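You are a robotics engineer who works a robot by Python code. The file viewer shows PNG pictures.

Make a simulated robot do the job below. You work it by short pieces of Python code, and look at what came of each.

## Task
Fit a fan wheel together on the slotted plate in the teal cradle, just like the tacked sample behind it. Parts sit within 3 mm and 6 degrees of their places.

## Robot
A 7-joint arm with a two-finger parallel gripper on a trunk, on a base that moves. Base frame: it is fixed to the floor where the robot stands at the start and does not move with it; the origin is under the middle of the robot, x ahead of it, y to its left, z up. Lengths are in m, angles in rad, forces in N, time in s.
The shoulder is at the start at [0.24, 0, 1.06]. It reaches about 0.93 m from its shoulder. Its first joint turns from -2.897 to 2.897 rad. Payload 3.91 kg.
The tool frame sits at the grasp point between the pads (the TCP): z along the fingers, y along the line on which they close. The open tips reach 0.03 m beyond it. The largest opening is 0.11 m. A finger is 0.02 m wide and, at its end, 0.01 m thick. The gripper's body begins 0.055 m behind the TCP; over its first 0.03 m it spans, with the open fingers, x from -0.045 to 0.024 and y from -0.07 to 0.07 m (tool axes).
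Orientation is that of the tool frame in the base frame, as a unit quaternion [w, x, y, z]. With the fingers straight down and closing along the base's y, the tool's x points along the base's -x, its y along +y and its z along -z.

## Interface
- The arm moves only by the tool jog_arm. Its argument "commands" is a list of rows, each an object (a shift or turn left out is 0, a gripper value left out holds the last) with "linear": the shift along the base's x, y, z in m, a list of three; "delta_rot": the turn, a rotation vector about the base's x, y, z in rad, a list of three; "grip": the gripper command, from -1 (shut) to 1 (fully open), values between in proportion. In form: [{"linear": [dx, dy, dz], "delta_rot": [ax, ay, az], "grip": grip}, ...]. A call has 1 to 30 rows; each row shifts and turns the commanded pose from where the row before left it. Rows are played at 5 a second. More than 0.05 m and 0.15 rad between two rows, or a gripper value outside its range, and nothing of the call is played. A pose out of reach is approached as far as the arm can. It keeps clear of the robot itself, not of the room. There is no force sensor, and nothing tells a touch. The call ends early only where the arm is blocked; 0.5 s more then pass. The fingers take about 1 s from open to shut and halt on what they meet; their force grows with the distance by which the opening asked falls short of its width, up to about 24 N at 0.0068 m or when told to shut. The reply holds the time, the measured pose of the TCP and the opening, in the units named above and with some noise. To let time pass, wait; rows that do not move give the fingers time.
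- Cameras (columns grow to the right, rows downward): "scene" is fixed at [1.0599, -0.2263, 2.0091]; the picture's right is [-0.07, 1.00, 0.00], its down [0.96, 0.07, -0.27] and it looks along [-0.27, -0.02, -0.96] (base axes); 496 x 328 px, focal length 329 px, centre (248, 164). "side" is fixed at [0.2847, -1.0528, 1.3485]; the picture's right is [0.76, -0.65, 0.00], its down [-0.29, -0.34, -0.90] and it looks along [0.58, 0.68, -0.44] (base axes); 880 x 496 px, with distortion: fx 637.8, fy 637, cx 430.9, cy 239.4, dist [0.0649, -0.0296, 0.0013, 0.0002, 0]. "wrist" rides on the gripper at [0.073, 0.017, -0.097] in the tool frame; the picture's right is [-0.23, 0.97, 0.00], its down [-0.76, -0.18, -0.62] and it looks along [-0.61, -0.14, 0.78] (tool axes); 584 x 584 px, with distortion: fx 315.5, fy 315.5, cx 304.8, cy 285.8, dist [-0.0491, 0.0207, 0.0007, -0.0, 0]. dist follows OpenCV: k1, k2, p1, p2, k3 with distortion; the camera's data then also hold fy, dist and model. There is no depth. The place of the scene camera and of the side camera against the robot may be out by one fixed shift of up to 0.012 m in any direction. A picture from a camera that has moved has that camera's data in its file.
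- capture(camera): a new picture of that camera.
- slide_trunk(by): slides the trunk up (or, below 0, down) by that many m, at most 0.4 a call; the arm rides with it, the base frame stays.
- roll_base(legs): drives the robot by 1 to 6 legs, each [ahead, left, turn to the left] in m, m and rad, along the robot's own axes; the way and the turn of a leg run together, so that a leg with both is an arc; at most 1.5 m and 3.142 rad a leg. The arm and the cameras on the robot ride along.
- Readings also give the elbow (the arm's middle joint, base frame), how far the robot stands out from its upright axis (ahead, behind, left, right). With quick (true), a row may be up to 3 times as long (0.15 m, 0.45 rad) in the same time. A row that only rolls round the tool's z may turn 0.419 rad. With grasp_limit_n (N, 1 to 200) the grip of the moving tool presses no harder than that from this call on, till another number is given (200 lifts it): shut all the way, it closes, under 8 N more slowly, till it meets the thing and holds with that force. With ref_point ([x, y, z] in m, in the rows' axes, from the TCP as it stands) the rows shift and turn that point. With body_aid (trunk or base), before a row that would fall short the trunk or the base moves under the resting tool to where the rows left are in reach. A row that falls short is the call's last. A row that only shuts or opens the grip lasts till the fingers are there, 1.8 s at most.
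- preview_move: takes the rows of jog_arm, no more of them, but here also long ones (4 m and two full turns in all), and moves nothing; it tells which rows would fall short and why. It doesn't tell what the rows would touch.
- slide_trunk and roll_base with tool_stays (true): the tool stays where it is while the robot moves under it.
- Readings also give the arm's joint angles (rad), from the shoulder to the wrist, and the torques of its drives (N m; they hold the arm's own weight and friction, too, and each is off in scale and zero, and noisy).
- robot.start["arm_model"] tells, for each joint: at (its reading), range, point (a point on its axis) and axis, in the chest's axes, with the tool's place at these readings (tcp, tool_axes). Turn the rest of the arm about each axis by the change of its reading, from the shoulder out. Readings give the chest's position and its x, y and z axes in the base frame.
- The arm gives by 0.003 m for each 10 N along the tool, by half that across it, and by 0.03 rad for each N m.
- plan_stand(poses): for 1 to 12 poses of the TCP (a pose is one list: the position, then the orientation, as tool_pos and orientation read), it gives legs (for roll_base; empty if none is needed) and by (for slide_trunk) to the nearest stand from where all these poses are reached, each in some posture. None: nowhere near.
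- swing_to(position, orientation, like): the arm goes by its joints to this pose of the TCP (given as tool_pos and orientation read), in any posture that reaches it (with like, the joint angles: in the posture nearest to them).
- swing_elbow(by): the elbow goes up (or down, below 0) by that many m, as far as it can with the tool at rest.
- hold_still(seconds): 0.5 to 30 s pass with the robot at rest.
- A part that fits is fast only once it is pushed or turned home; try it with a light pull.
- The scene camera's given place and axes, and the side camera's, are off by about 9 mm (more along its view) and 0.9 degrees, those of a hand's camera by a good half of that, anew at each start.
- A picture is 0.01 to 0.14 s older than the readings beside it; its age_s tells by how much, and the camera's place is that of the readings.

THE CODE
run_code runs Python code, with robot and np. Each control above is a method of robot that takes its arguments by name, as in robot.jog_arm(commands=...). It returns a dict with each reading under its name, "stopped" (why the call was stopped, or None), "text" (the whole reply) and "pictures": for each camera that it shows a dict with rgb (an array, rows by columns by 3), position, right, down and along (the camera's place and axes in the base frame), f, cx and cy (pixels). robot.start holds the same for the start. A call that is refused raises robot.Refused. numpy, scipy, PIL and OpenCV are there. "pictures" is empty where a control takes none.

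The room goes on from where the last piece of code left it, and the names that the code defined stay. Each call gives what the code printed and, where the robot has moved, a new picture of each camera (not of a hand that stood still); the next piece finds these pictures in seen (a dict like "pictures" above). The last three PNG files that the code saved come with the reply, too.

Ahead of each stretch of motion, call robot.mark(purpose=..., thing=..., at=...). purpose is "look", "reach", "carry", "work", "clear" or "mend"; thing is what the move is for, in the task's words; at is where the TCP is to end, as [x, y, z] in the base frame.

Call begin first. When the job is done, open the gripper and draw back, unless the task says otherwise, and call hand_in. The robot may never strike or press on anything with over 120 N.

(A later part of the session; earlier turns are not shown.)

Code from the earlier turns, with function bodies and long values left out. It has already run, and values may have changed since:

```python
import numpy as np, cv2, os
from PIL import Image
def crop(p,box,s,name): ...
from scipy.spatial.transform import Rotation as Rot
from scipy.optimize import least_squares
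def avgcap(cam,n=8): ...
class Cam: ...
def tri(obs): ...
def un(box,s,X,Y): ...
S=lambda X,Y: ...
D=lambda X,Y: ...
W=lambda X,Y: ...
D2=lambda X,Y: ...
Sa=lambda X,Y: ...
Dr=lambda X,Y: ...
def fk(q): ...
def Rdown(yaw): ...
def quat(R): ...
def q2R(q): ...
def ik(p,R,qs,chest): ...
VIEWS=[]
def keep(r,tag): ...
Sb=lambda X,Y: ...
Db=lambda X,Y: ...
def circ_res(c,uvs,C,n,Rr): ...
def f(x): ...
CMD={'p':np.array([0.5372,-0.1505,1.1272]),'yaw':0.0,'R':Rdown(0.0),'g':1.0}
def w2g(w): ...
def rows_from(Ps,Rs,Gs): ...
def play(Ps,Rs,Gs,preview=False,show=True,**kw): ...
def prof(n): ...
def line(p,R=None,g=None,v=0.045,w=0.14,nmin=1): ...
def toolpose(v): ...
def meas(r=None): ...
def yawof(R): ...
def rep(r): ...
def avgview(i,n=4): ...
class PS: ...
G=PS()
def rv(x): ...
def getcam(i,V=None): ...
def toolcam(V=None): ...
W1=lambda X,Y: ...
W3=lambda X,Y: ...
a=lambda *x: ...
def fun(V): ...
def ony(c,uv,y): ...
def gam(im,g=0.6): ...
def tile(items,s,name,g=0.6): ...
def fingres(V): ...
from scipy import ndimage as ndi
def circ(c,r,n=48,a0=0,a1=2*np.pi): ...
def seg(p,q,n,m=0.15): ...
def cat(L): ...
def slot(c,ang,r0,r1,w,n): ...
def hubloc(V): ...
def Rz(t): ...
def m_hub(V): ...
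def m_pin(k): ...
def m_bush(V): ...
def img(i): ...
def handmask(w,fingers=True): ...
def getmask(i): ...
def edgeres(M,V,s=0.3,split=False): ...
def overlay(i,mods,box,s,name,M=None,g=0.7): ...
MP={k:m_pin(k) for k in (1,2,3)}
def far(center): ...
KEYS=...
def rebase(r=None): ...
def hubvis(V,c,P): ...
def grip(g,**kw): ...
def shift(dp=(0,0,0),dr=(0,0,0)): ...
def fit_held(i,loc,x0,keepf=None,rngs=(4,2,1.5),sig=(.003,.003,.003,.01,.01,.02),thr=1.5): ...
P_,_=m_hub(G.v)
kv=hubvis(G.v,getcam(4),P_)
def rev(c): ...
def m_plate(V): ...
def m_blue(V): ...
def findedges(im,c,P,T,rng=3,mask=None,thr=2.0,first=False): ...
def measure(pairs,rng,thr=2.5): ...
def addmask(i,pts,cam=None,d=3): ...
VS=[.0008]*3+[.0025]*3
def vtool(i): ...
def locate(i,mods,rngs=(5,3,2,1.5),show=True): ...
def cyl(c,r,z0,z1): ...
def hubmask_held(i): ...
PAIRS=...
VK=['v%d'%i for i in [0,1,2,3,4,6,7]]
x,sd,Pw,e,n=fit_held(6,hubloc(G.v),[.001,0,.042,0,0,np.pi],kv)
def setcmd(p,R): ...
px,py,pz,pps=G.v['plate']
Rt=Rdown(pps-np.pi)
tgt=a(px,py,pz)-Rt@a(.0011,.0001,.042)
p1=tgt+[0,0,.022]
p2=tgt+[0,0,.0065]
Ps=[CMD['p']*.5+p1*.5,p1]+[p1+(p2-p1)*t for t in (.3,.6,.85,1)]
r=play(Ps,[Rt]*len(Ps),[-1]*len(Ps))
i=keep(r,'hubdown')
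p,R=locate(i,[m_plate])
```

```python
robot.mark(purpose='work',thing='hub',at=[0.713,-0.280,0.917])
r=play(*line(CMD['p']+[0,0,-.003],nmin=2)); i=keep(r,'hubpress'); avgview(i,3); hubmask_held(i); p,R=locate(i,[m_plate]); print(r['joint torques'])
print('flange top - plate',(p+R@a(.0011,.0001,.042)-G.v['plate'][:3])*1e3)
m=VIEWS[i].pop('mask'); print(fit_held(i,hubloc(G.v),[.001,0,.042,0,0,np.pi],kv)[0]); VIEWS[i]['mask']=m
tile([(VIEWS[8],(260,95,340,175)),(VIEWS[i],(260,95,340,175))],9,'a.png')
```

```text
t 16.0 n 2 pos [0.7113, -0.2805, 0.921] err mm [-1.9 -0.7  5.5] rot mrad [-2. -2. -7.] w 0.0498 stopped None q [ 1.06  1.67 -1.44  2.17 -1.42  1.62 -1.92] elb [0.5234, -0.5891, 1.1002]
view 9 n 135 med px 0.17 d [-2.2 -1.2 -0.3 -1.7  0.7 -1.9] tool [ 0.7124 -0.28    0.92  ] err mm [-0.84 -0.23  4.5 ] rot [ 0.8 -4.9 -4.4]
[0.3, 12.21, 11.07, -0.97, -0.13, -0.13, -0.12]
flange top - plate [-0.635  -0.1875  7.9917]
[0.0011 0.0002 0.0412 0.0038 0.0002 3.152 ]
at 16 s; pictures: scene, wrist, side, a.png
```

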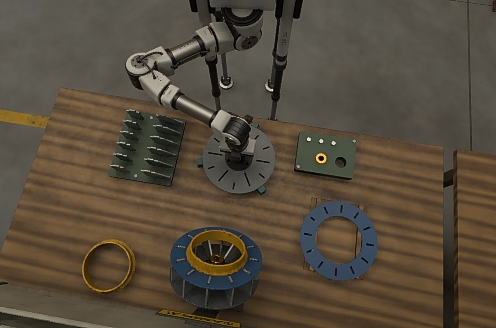

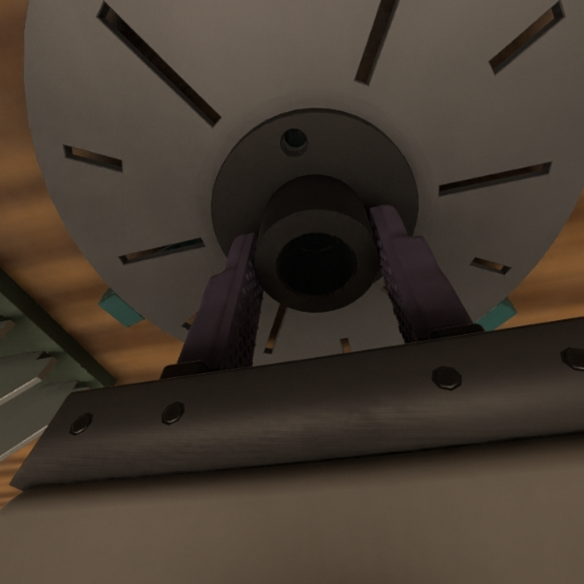

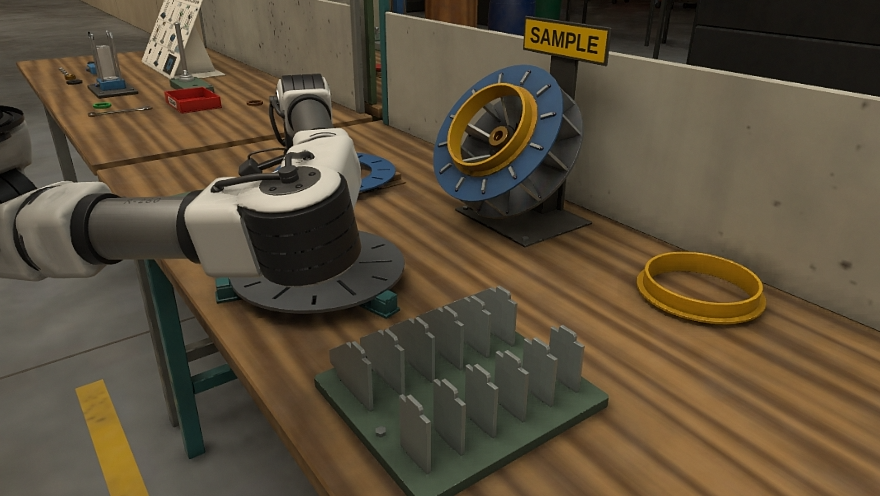

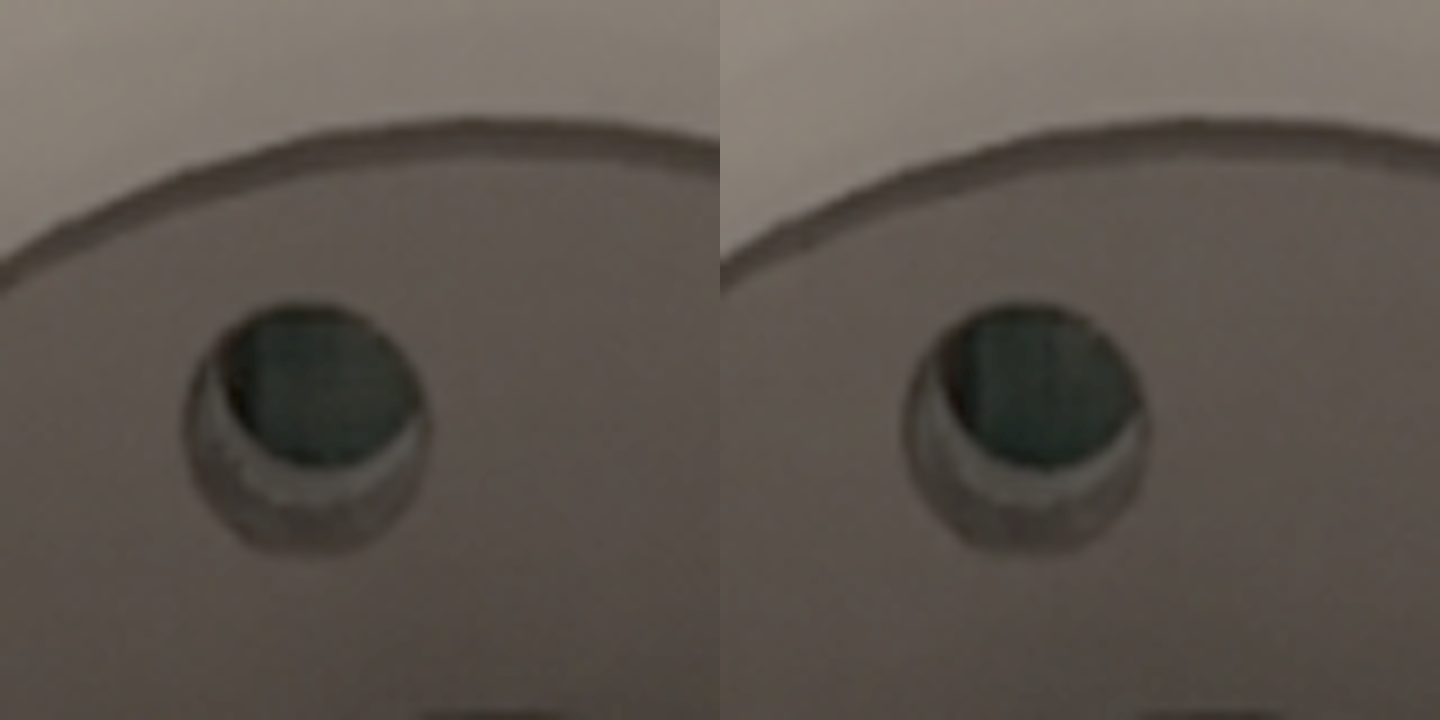

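```python
CMD['yaw']=yawof(CMD['R'])
def arc(p,yaw,up=0.0,down=0.0,h1=0.03,h2=0.03,g=None,gat=0.25,v=0.047,w=0.145,tilt=None,v0=0.012,v1=0.010,acc=0.016):
    p=np.array(p,float); A=CMD['p']; A1=A+[0,0,up]; B1=p+[0,0,down]; Z=np.array([0,0,1.])
    y0=CMD['yaw']; t0=Rot.from_matrix(CMD['R']@Rdown(y0).T).as_rotvec(); t1=np.zeros(3) if tilt is None else np.array(tilt)
    t=np.linspace(0,1,400)[:,None]
    Bz=(1-t)**3*A1+3*(1-t)**2*t*(A1+h1*Z)+3*(1-t)*t**2*(B1+h2*Z)+t**3*B1
    L=np.r_[0,np.cumsum(np.linalg.norm(np.diff(Bz,axis=0),axis=1))]; u=L/L[-1]
    pts=[Bz];us=[u]
    if up>0: pts.insert(0,np.linspace(A,A1,60)[:-1]); us.insert(0,np.zeros(59))
    if down>0: pts.append(np.linspace(B1,p,60)[1:]); us.append(np.ones(59))
    X=np.concatenate(pts); U=np.concatenate(us); ds=np.linalg.norm(np.diff(X,axis=0),axis=1); S_=np.r_[0,np.cumsum(ds)]
    sm=(S_[1:]+S_[:-1])/2; vel=np.minimum(v,np.minimum(np.sqrt(v0**2+2*acc*sm),np.sqrt(v1**2+2*acc*(S_[-1]-sm))))
    dt=np.maximum(ds/vel,np.abs(yaw-y0)*np.diff(U)/w); T_=np.r_[0,np.cumsum(dt)]; n=int(np.ceil(T_[-1])); tt=np.linspace(0,T_[-1],n+1)[1:]
    Ps=np.stack([np.interp(tt,T_,X[:,k]) for k in range(3)],1); uu=np.interp(tt,T_,U)
    Rs=[rv(t0*(1-x)+t1*x)@Rdown(y0+(yaw-y0)*x) for x in uu]
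    Gs=[CMD['g'] if (g is None or x<gat) else g for x in uu]
    return list(Ps),Rs,Gs
_play=play
def play(Ps,Rs,Gs,preview=False,**kw):
    if preview: return _play(Ps[:30],Rs[:30],Gs[:30],preview=True)
    y=CMD['yaw']
    for R in Rs: y+=(yawof(R)-y+np.pi)%(2*np.pi)-np.pi
    r=_play(Ps,Rs,Gs,**kw); CMD['yaw']=y; return r
def setcmd(p,R):
    CMD['p']=np.array(p); CMD['R']=R; CMD['yaw']+=(yawof(R)-CMD['yaw']+np.pi)%(2*np.pi)-np.pi
def look(r,tag,n=3):
    i=keep(r,tag); avgview(i,n); VIEWS[i]['cmd']=(CMD['p'].copy(),CMD['R'].copy()); VIEWS[i]['elbow']=r['elbow']; VIEWS[i]['tq']=r['joint torques']; return i
robot.mark(purpose='clear',thing='hub',at=[0.713,-0.280,0.96])
r=play([CMD['p']+[0,0,.003]]*3,[CMD['R']]*3,[w2g(.066)]*3)
x,y=G.v['pin1']
robot.mark(purpose='reach',thing='first pin',at=[x,y,0.906])
pl=arc([x,y,0.935],-0.09,up=0.04,h1=0.03,h2=0.05,g=w2g(.030),gat=0.3); print(np.round(pl[0],3))
r=play(*pl); i=look(r,'abovepin1')
p,R=locate(i,[m_bush,m_plate,m_blue]+list(MP.values()))
overlay(i,[m_bush,m_plate,m_blue]+list(MP.values()),(0,60,584,400),2.6,'a.png')
```

```text
t 16.7 n 3 pos [0.7113, -0.2805, 0.9209] err mm [-1.9 -0.7  2.4] rot mrad [-2. -4. -7.] w 0.0661 stopped None q [ 1.06  1.67 -1.44  2.17 -1.42  1.62 -1.92] elb [0.5234, -0.5891, 1.1002]
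[[ 0.713 -0.28   0.937]
 [ 0.711 -0.272  0.967]
 [ 0.697 -0.232  0.976]
 [ 0.682 -0.189  0.978]
 [ 0.667 -0.147  0.976]
 [ 0.653 -0.105  0.972]
 [ 0.639 -0.065  0.963]
 [ 0.63  -0.038  0.949]
 [ 0.627 -0.031  0.935]]
t 18.9 n 9 pos [0.6256, -0.0316, 0.9372] err mm [-1.8 -0.8  2.2] rot mrad [-2. -4. -8.] w 0.0294 stopped None q [ 0.38  1.82 -1.48  2.13 -1.32  1.52 -1.3 ] elb [0.6532, -0.3898, 1.1535]
view 10 n 131 med px 0.18 d [-0.1 -0.   0.7 -0.5 -1.2  2.8] tool [ 0.6263 -0.0327  0.9365] err mm [-1.09 -1.98  1.53] rot [ 1.4 -7.1 -4.5]
at 19 s; pictures: scene, wrist, side, a.png
```

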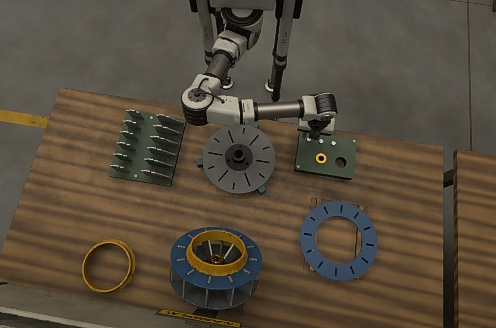

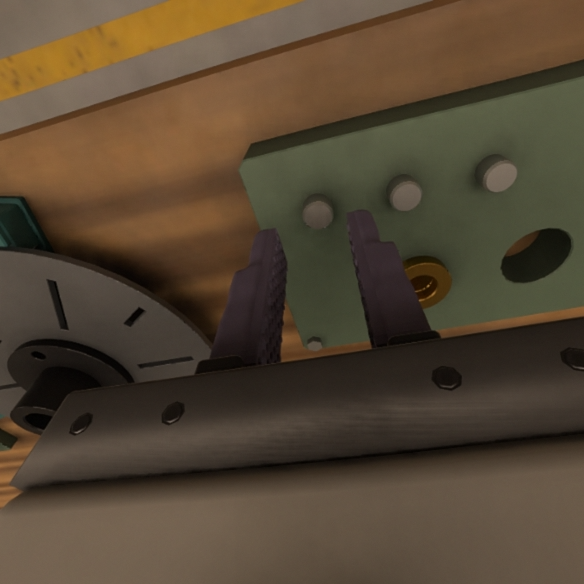

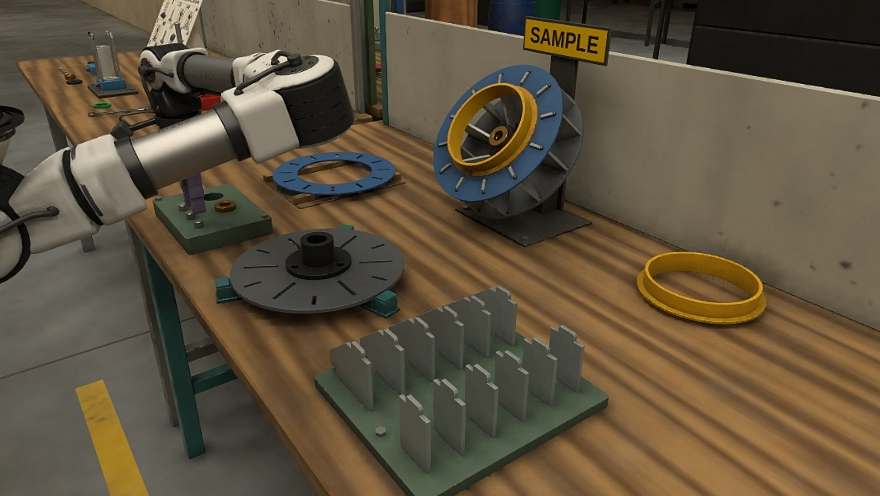

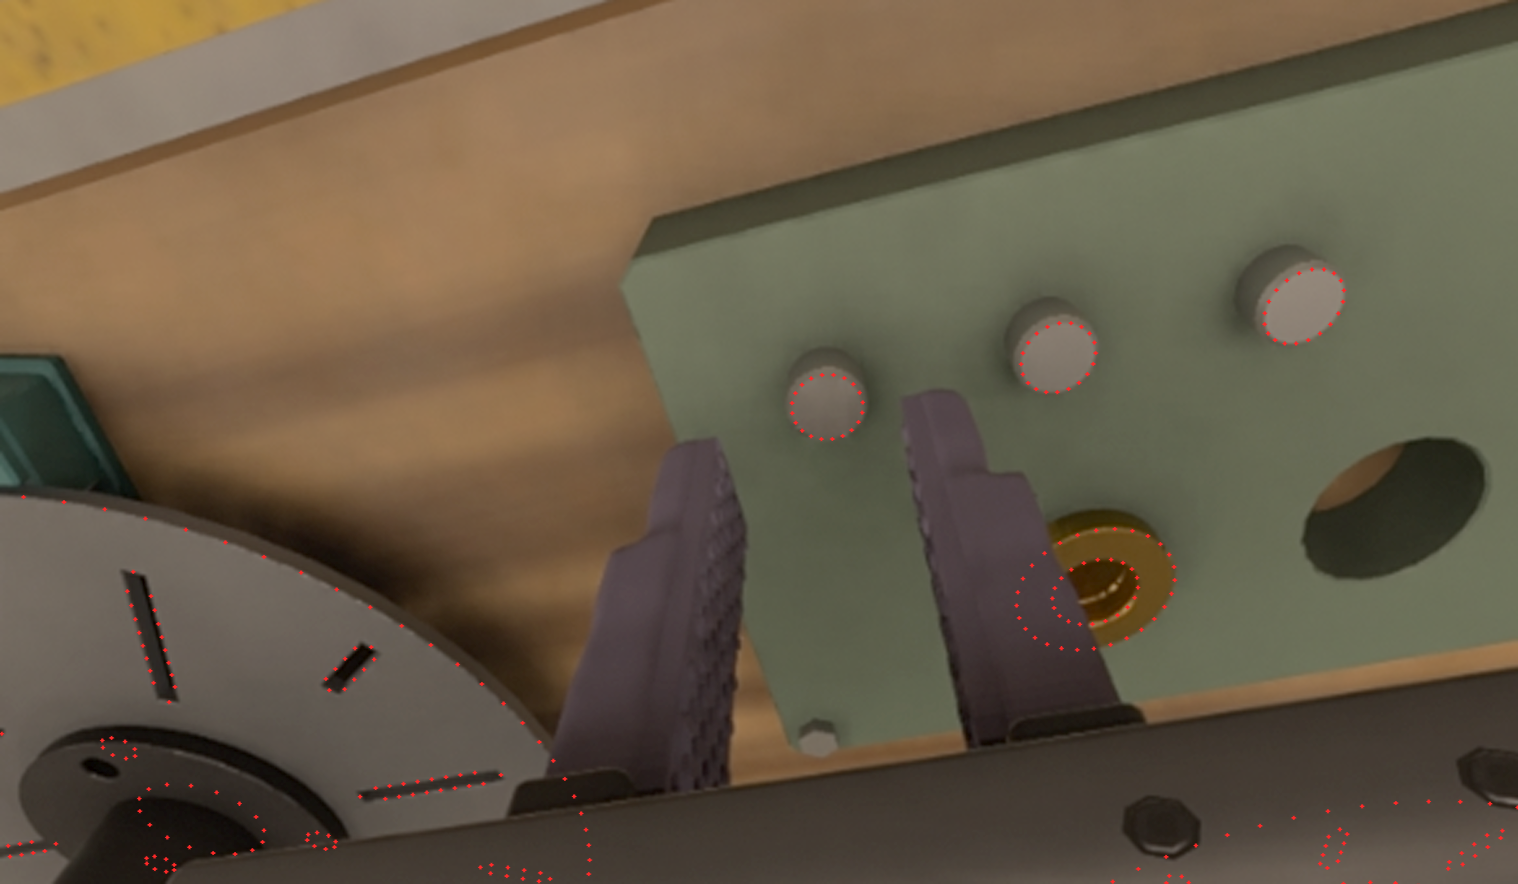

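```python
setcmd(p,R)
x,y=G.v['pin1']
r=play(*line([x,y,0.9055],Rdown(-0.09),v=0.014)); i=look(r,'atpin1')
p,R=locate(i,[m_bush,m_plate]+list(MP.values()))
print('pin in tool',(R.T@(a(x,y,G.v['pindim'][0])-p)*1e3).round(2))
overlay(i,[m_bush,m_plate]+list(MP.values()),(200,130,584,380),4,'a.png')
```

```text
t 20.1 n 4 pos [0.6279, -0.029, 0.9058] err mm [0.5 1.8 0.3] rot mrad [ 0.  2. -0.] w 0.0294 stopped None q [ 0.37  1.78 -1.55  2.13 -1.37  1.48 -1.3 ] elb [0.6597, -0.3911, 1.1346]
view 11 n 99 med px 0.14 d [-1.7 -0.2  1.7 -0.9 -1.4  1. ] tool [ 0.6261 -0.03    0.906 ] err mm [-1.26  0.74  0.46] rot [3.2 0.4 3.6]
pin in tool [-1.33 -0.7  21.47]
at 20 s; pictures: scene, wrist, side, a.png
```

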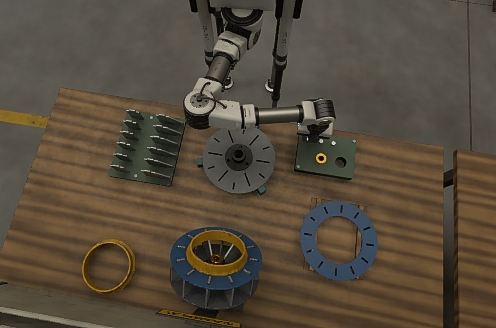

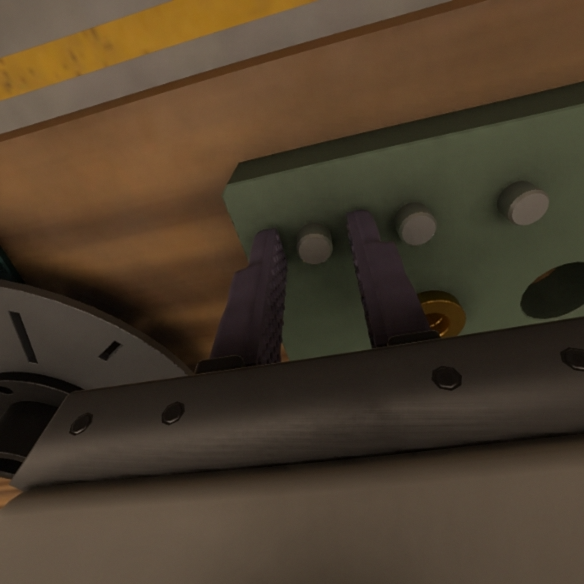

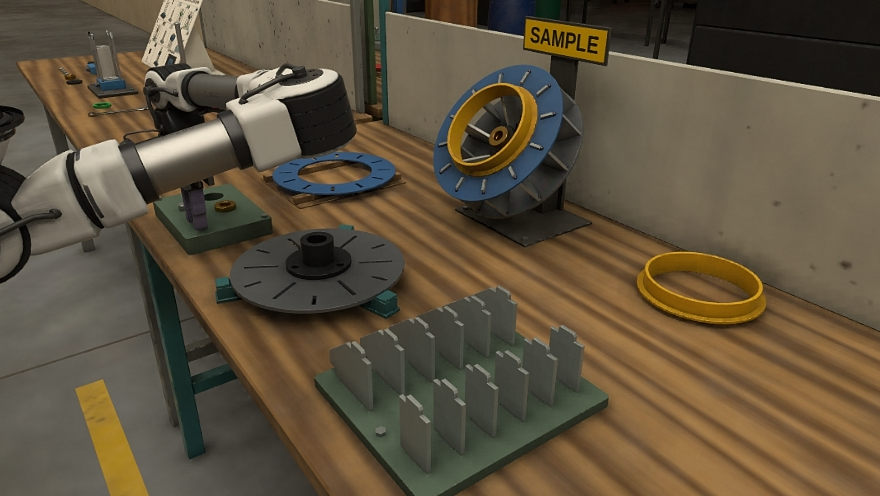

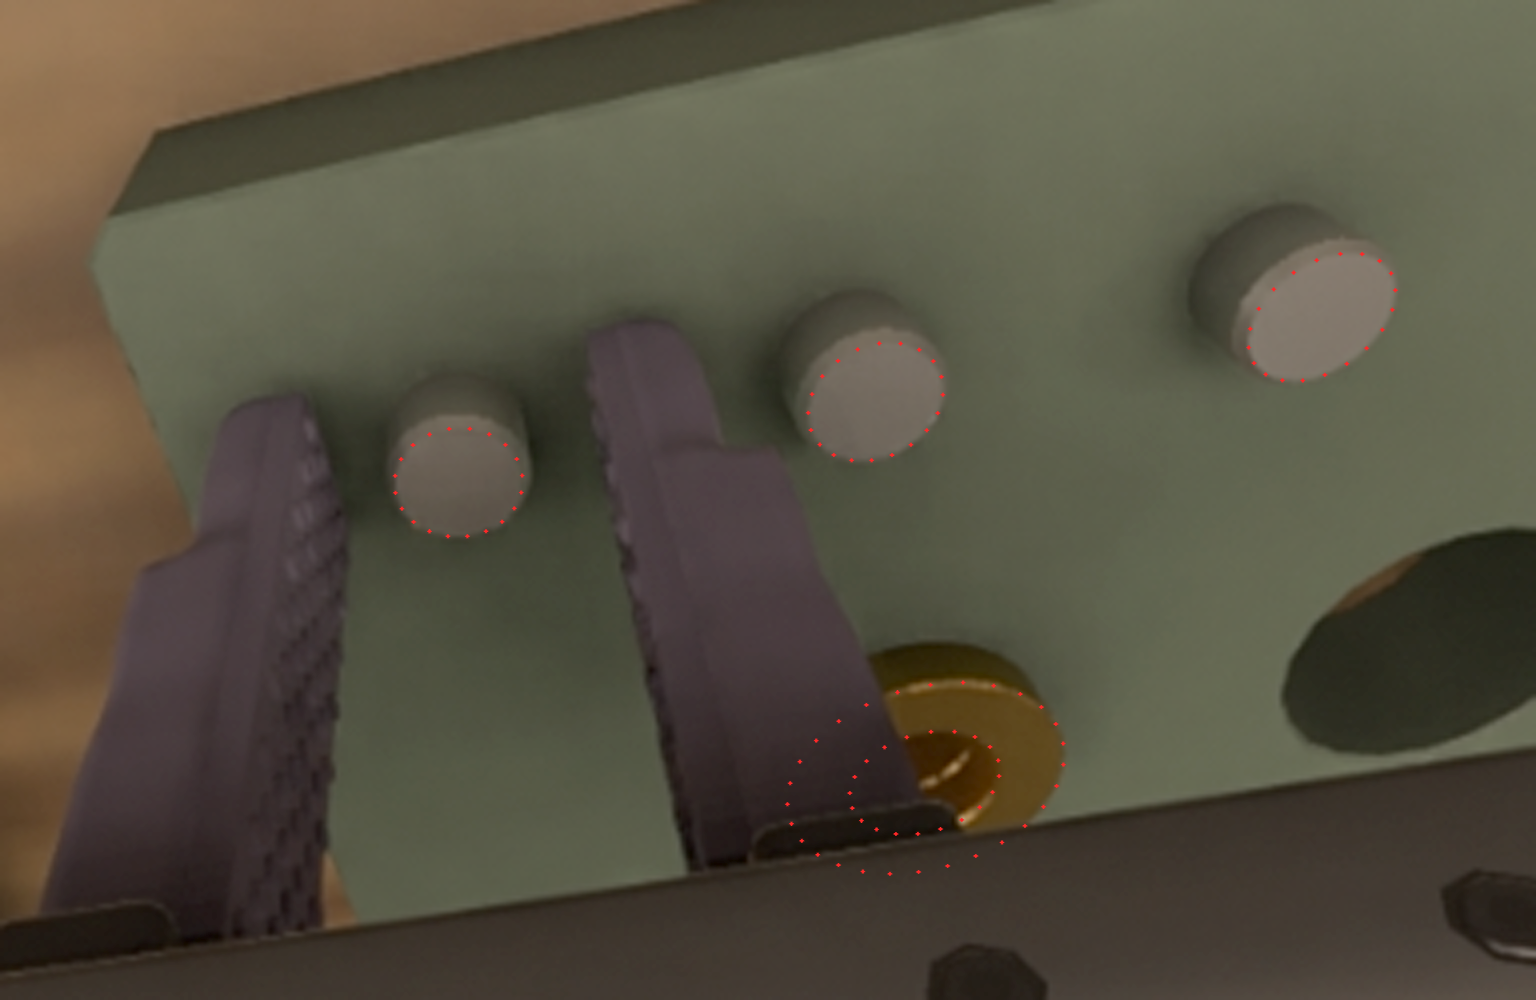

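```python
r=grip(-1); i=look(r,'pin1grip'); locate(i,[m_bush,m_plate,MP[2],MP[3]])
robot.mark(purpose='carry',thing='first pin',at=[0.673,-0.276,0.910])
r=play(*line(CMD['p']+[0,0,0.045],v=0.022)); i=look(r,'pin1lift'); locate(i,[m_bush,m_plate,MP[2],MP[3]])
sp=robot.capture(camera='side')['pictures']['side']
crop(sp,(160,160,240,240),12,'a.png')
tile([(VIEWS[i-1],(275,190,355,280)),(VIEWS[i],(275,190,355,280))],10,'b.png')
```

```text
grip t 21.1 w 0.0147 pos [0.6278, -0.0293, 0.9058] None
view 12 n 102 med px 0.15 d [-1.4 -0.2  1.5  0.  -0.9  1.4] tool [ 0.6264 -0.0303  0.9058] err mm [-1.    0.5   0.32] rot [2.9 1.  4. ]
t 22.2 n 4 pos [0.6263, -0.0283, 0.9524] err mm [-1.1  2.5  1.9] rot mrad [ 0.  2. -0.] w 0.0147 stopped None q [ 0.38  1.84 -1.45  2.1  -1.28  1.54 -1.31] elb [0.6536, -0.3905, 1.1584]
view 13 n 145 med px 0.14 d [-1.2 -0.3 -0.8  2.2 -1.6  0.1] tool [ 0.6261 -0.0291  0.9515] err mm [-1.32  1.7   1.03] rot [5.2 0.7 3.4]
at 22 s; pictures: scene, wrist, side, a.png, b.png
```

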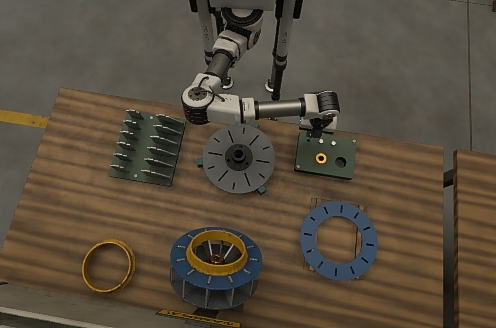

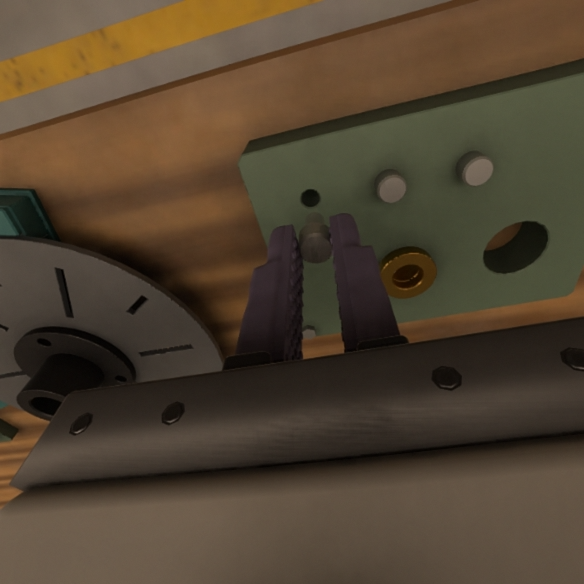

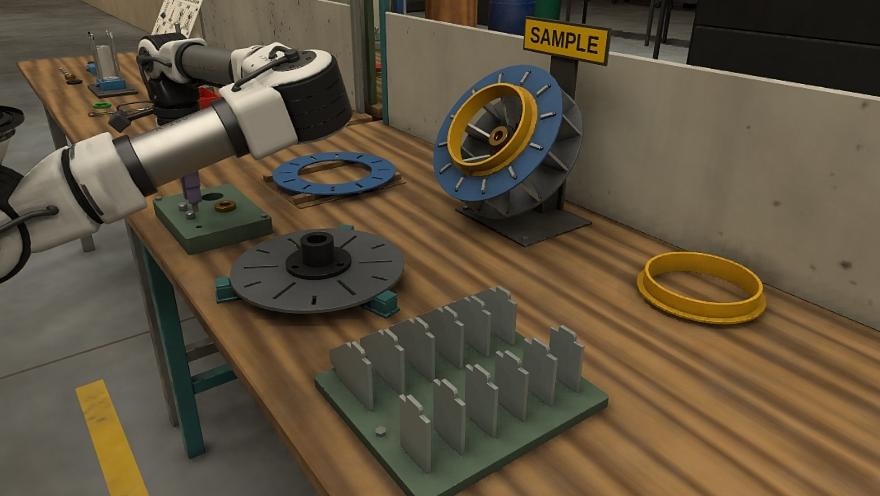

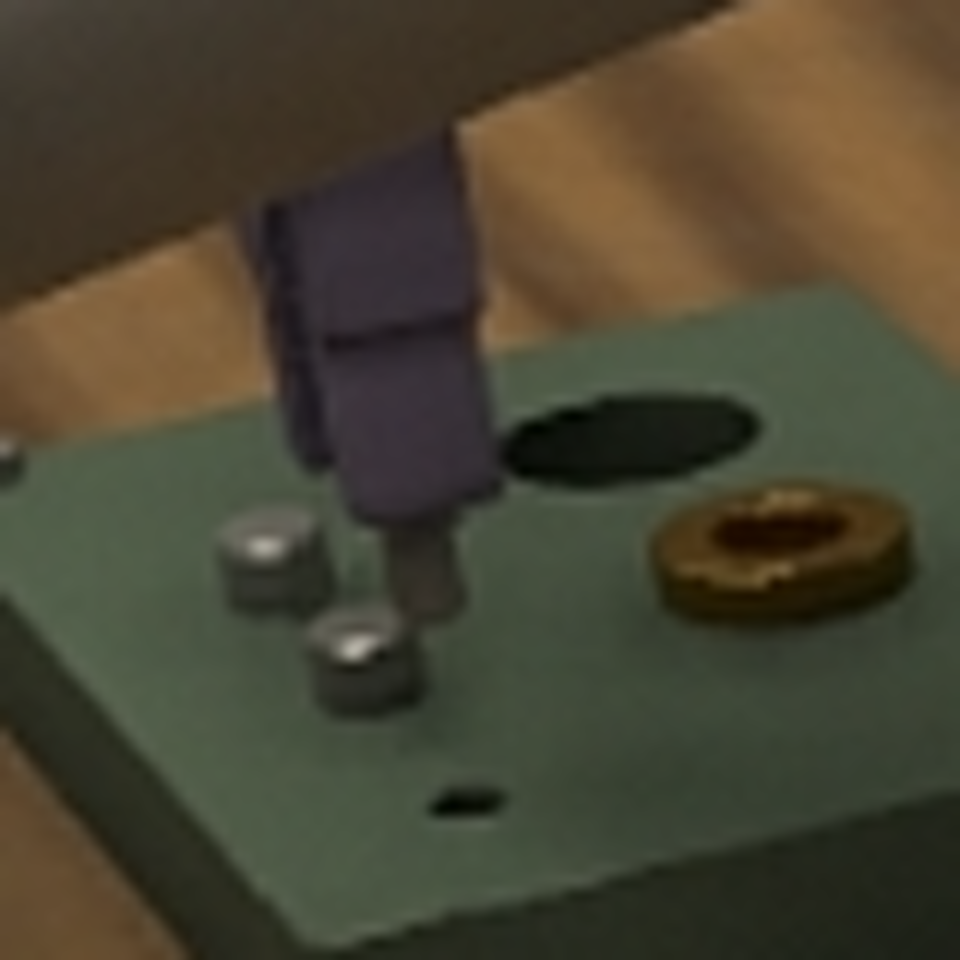

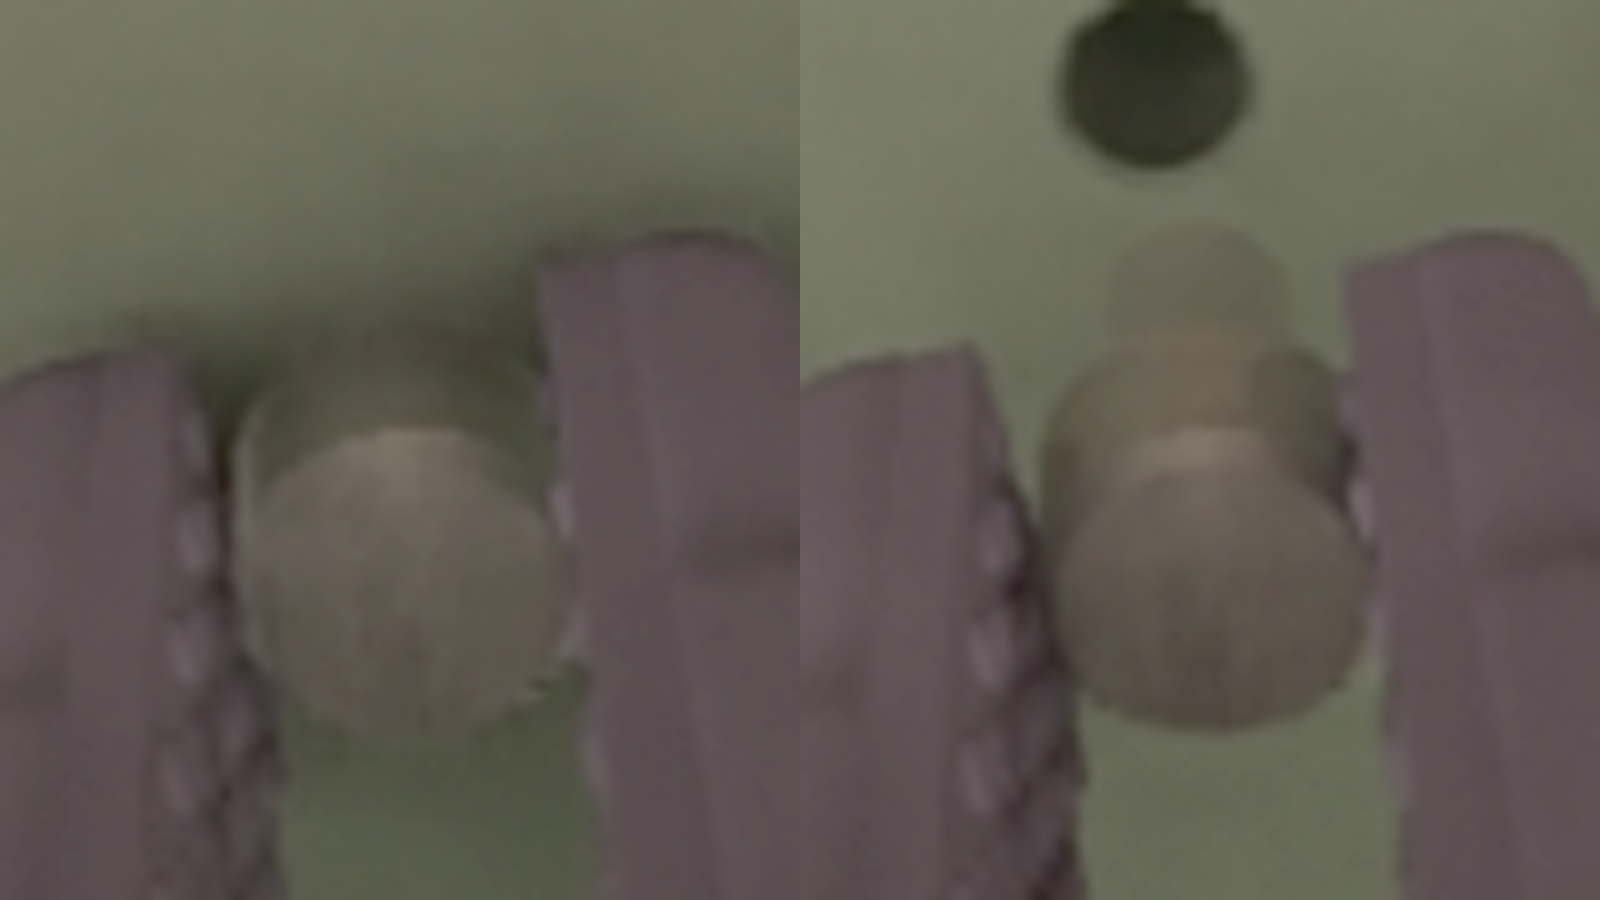

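```python
tc=toolcam(); i=13
p,R=vtool(i); c=getcam('side'); uv=un((160,160),12,432,607)
for L in (.012,.014,.016,.018,.02): print(L,(c.proj(p+R@a(-.0011,0,.0325+L))-uv).round(2),(c.proj(a(*G.v['pin1'],.8734))-un((160,160),12,468,802)).round(2))
def pinheld(i,x0=(-.001,0),zt=.0213,show=None):
    tc=toolcam(); x=np.array(x0,float)
    def mod(x): return circ(a(x[0],x[1],zt),.00705,24,np.radians(115),np.radians(245))
    for rng in (5,2):
        P,T=mod(x); oi,q,n,g=findedges(img(i),tc,P,T,rng,None,1.5)
        x=least_squares(lambda x:np.r_[((tc.proj(mod(x)[0][oi])-q)*n).sum(1),x[1]/.001],x,loss='soft_l1',f_scale=.3,x_scale=1e-3).x
    return x
def tooloverlay(i,Ps,box,s,g=.6):
    x0,y0,x1,y1=box; o=gam(cv2.resize(VIEWS[i]['rgb'][y0:y1,x0:x1],None,fx=s,fy=s,interpolation=cv2.INTER_CUBIC),g)
    for p in (toolcam().proj(Ps)-[x0,y0]+.5)*s-.5: cv2.circle(o,(int(round(p[0]*16)),int(round(p[1]*16))),24,(255,40,40),-1,cv2.LINE_AA,4)
    return o
xp=pinheld(13); print(xp)
Image.fromarray(tooloverlay(13,np.r_[circ(a(*xp,.0213),.00705,24)[0],circ(a(*xp,.0325),.008,24)[0],circ(a(*xp,.0325+.016),.0045,24)[0]],(285,200,345,275),14)).save('a.png')
```

```text
0.012 [-0.75 -2.76] [ 0.03 -0.77]
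0.014 [-0.56 -1.68] [ 0.03 -0.77]
0.016 [-0.37 -0.6 ] [ 0.03 -0.77]
0.018 [-0.18  0.47] [ 0.03 -0.77]
0.02 [0.01 1.55] [ 0.03 -0.77]
[-0.0011  0.0001]
at 22 s; pictures: a.png
```

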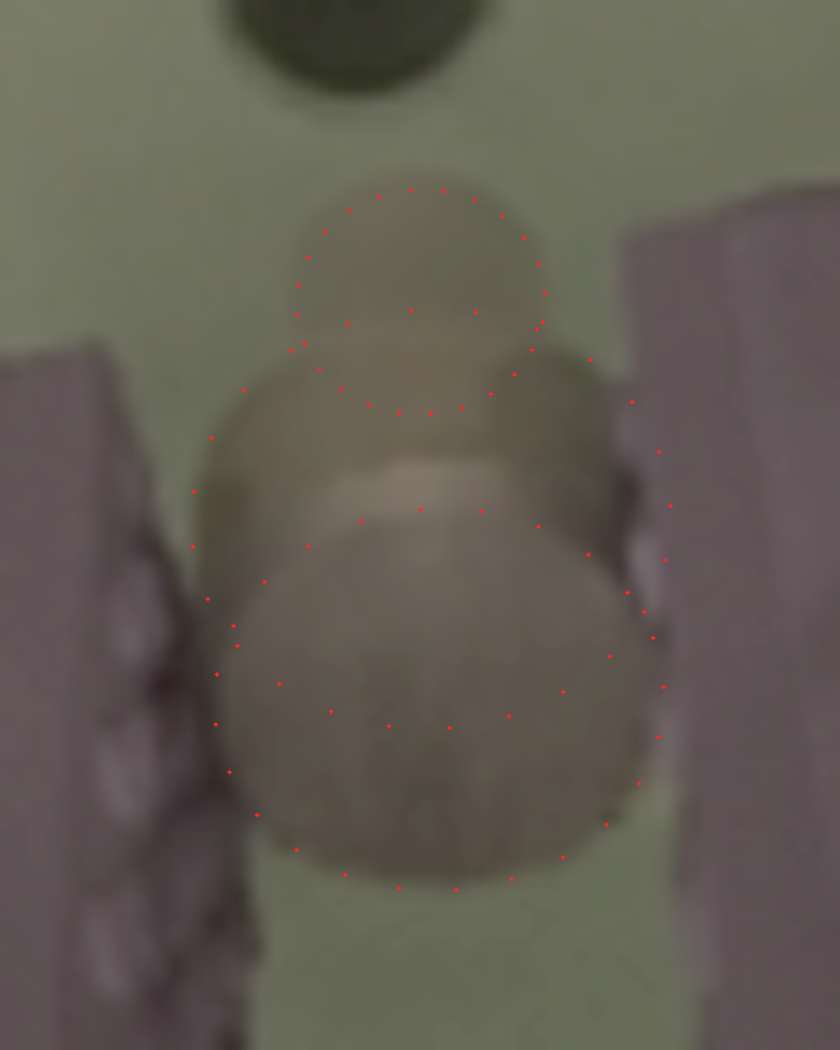

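```python
def m_hub2(V):
    P,T=hubloc(V); R=Rz(V['hub2'][3]); return P@R.T+V['hub2'][:3],T@R.T
px,py,pz,pps=G.v['plate']; G.add('hub2',[px-.0005,py-.0002,pz+.008,pps])
def hole(k,pcd=.0392):
    px,py,pz,pps=G.v['plate']; t=pps+k*2*np.pi/3; return a(px+pcd*np.cos(t),py+pcd*np.sin(t),pz+.008)
def hubmask(i,top=.0445):
    addmask(i,cyl(G.v['plate'],.0505,G.v['plate'][2],G.v['plate'][2]+.009),d=4); addmask(i,cyl(G.v['plate'],.0255,G.v['plate'][2],G.v['plate'][2]+top),d=4)
shift((-.001,.0005,.0003),(.003,.001,.004))
Rt=Rdown(-0.09); tg=hole(0)-Rt@a(*xp,.0325)
r=play(*arc(tg+[0,0,.025],-0.09,down=0.018,h1=0.01,h2=0.02)); i=look(r,'pin1hover'); hubmask(i); p,R=locate(i,[m_plate])
xp=pinheld(i); print('tip - hole',((p+R@a(*xp,.0505)-hole(0))*1e3).round(2))
overlay(i,[m_plate,m_hub2],(150,100,480,380),4,'a.png')
```

```text
t 24.4 n 8 pos [0.6723, -0.2767, 0.9388] err mm [ 0.3 -0.7  3.3] rot mrad [-6.  2. -6.] w 0.0147 stopped None q [ 1.1   1.69 -1.37  2.28 -1.35  1.65 -1.85] elb [0.5102, -0.5999, 1.1093]
view 14 n 160 med px 0.18 d [ 0.1 -1.  -0.2 -1.3 -0.5  0.3] tool [ 0.6725 -0.2775  0.9381] err mm [ 0.49 -1.45  2.58] rot [-2.4  2.1 -5.2]
tip - hole [ 0.53 -1.62  9.58]
at 24 s; pictures: scene, wrist, side, a.png
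```

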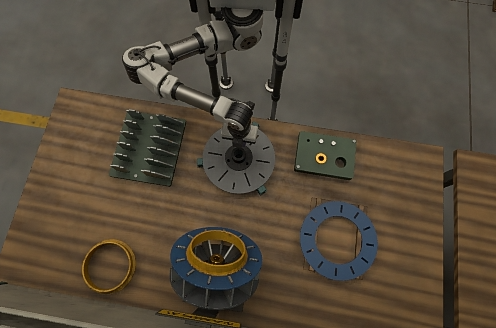

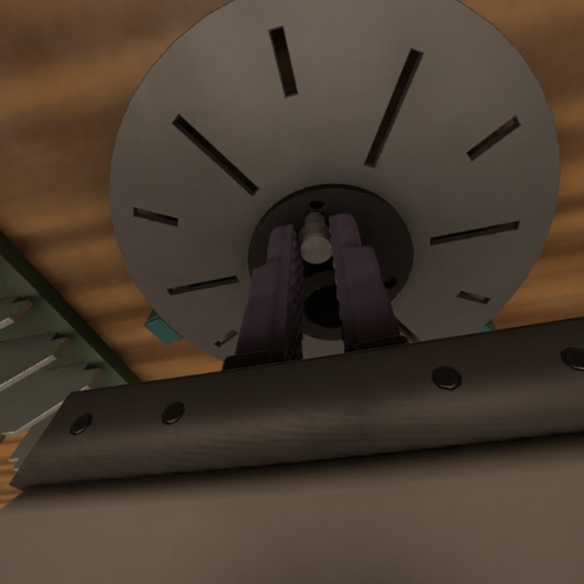

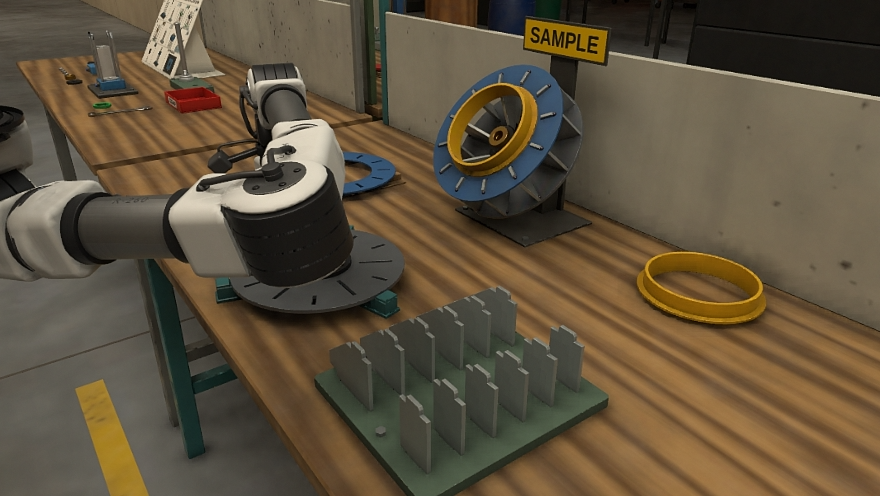

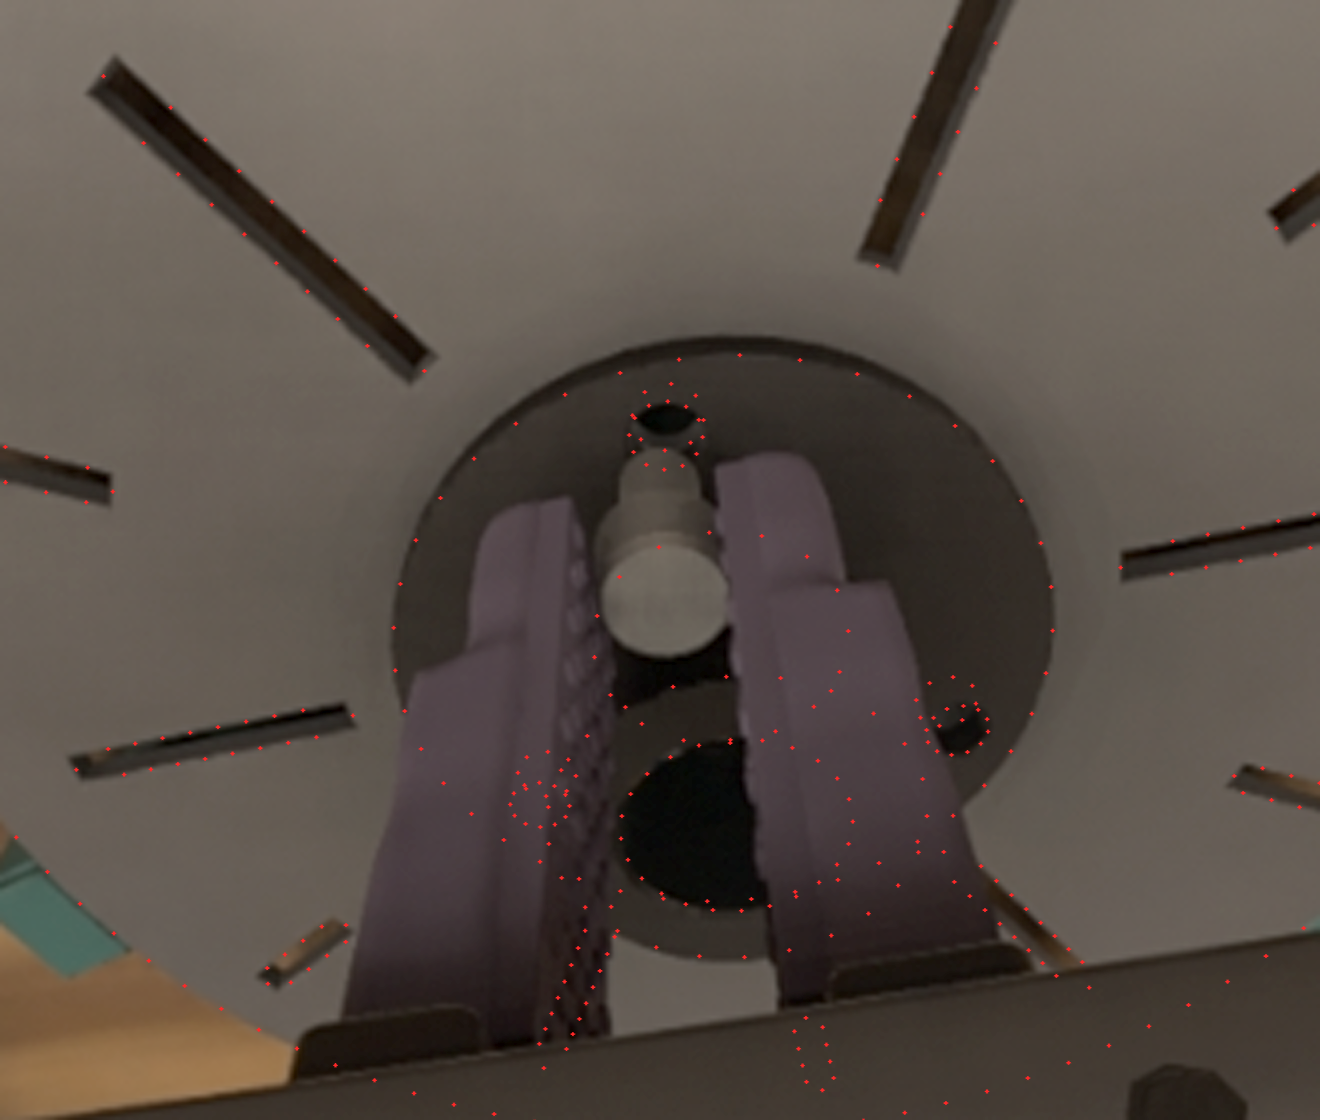

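```python
def hole2(k):
    x,y,z,ps=G.v['hub2']; t=ps+k*2*np.pi/3; return (a(x+.0392*np.cos(t),y+.0392*np.sin(t),z)+hole(k))/2
def nudge(d,n=2): 
    d=np.array(d,float); A=CMD['p']; fr=np.linspace(0,1,n+1)[1:]
    return [A+a(d[0],d[1],0)*min(1,f*n/max(1,n-1))+a(0,0,d[2])*f for f in fr],[CMD['R']]*n,[CMD['g']]*n
e=p+R@a(*xp,.0505)-hole2(0)
r=play(*nudge([-e[0],-e[1],.0035-e[2]])); i=look(r,'pin1hover2'); hubmask(i); p,R=locate(i,[m_plate])
print('tip - hole',((p+R@a(*xp,.0505)-hole2(0))*1e3).round(2))
Image.fromarray(overlay(i,[m_hub2],(270,175,370,275),10,None)).save('a.png')
```

```text
t 25.0 n 2 pos [0.6739, -0.2738, 0.9318] err mm [2.7 0.7 2.4] rot mrad [-6.  2. -6.] w 0.0147 stopped None q [ 1.1   1.68 -1.39  2.29 -1.36  1.64 -1.84] elb [0.514, -0.5967, 1.1052]
view 15 n 160 med px 0.18 d [-0.9 -0.6  0.6 -2.3 -0.2 -1. ] tool [ 0.6724 -0.2746  0.9322] err mm [ 1.15 -0.11  2.8 ] rot [-1.2  2.6 -4.8]
tip - hole [0.63 1.4  3.71]
at 25 s; pictures: scene, wrist, side, a.png
```

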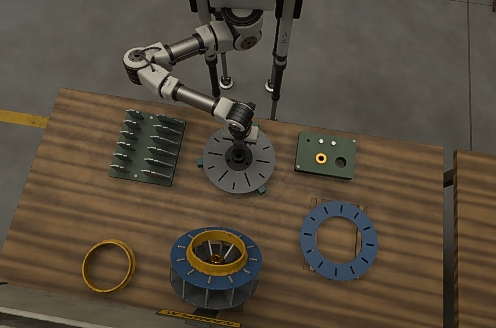

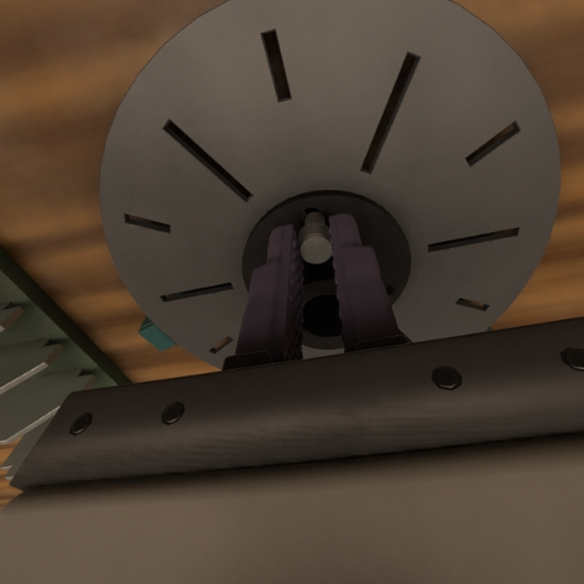

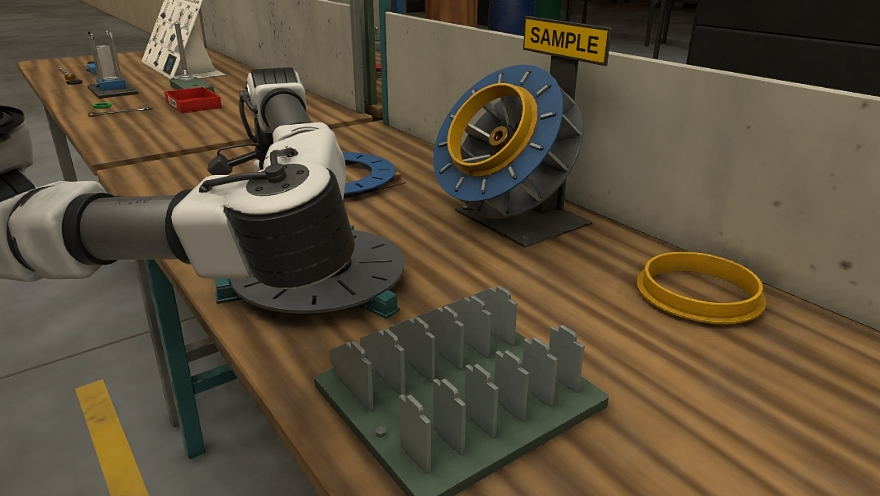

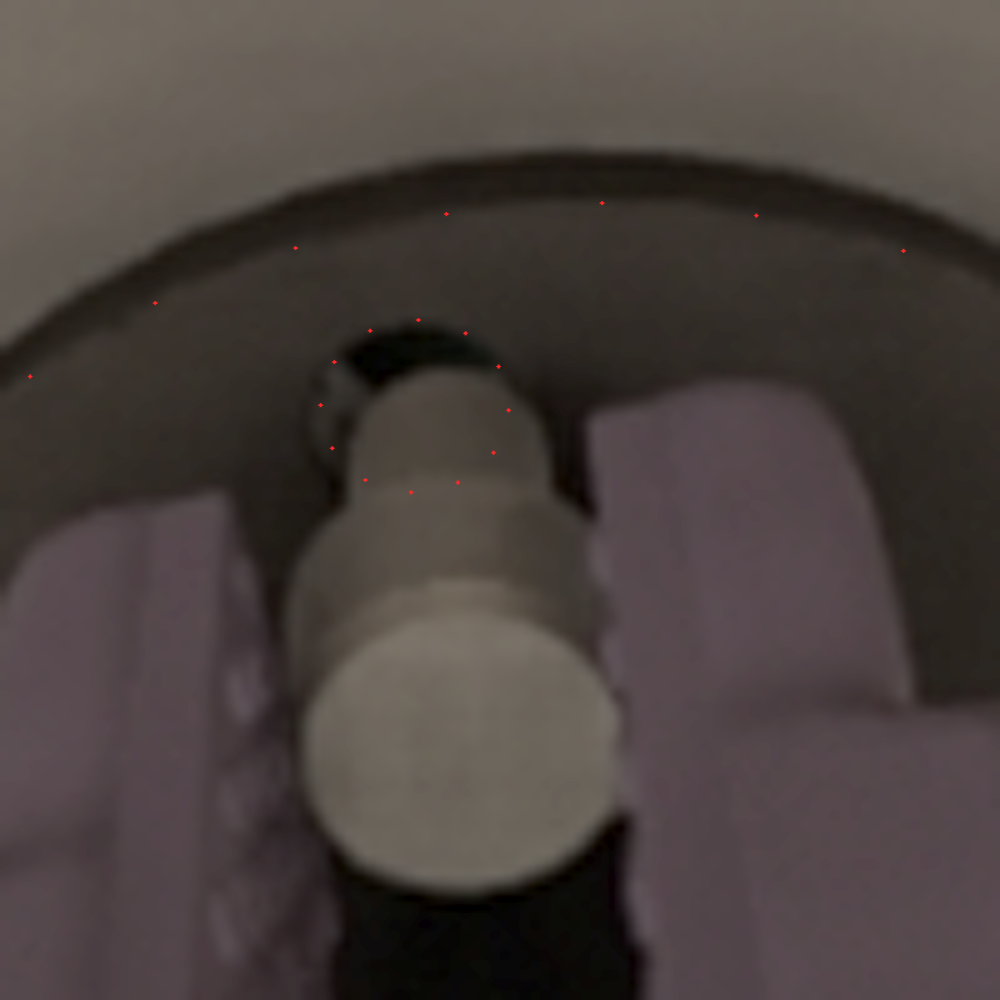

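```python
e=p+R@a(*xp,.0505)-hole2(0); p_=p
r=play(*nudge([-e[0],-e[1]*.85,-.0018])); i=look(r,'pin1hover3'); hubmask(i); p,R=locate(i,[m_plate])
print('moved',((p-p_)*1e3).round(2),'tip - hole',((p+R@a(*xp,.0505)-hole2(0))*1e3).round(2))
for v in VIEWS[-3:]: print(v['q'],v['elbow'],v['chest'],v['tq'])
Image.fromarray(overlay(i,[m_hub2],(270,175,370,275),10,None)).save('a.png')
```

```text
t 25.7 n 2 pos [0.6708, -0.2756, 0.9282] err mm [0.2 0.1 0.6] rot mrad [-6.  2. -8.] w 0.0147 stopped None q [ 1.1   1.68 -1.4   2.29 -1.37  1.63 -1.84] elb [0.5106, -0.5981, 1.1043]
view 16 n 159 med px 0.18 d [-0.8 -1.7  0.5 -1.6  1.1 -1.3] tool [ 0.6725 -0.2762  0.9284] err mm [ 1.89 -0.53  0.77] rot [-1.2  2.4 -5.7]
moved [ 0.11 -1.61 -3.83] tip - hole [ 0.75 -0.21 -0.12]
[1.105, 1.689, -1.37, 2.281, -1.349, 1.648, -1.847] [0.5102, -0.5999, 1.1093] [0.2185, -0.2947, 1.0598] [0.37, 12.34, 12.04, -1.95, -0.03, -0.12, -0.08]
[1.098, 1.682, -1.388, 2.286, -1.365, 1.639, -1.84] [0.514, -0.5967, 1.1052] [0.2186, -0.2946, 1.0598] [0.82, 11.67, 11.22, -1.38, -0.16, -0.13, -0.12]
[1.101, 1.679, -1.396, 2.288, -1.374, 1.634, -1.841] [0.5106, -0.5981, 1.1043] [0.2187, -0.2946, 1.0598] [-0.16, 11.75, 11.83, -1.29, -0.1, -0.08, -0.05]
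at 26 s; pictures: scene, wrist, side, a.png
```

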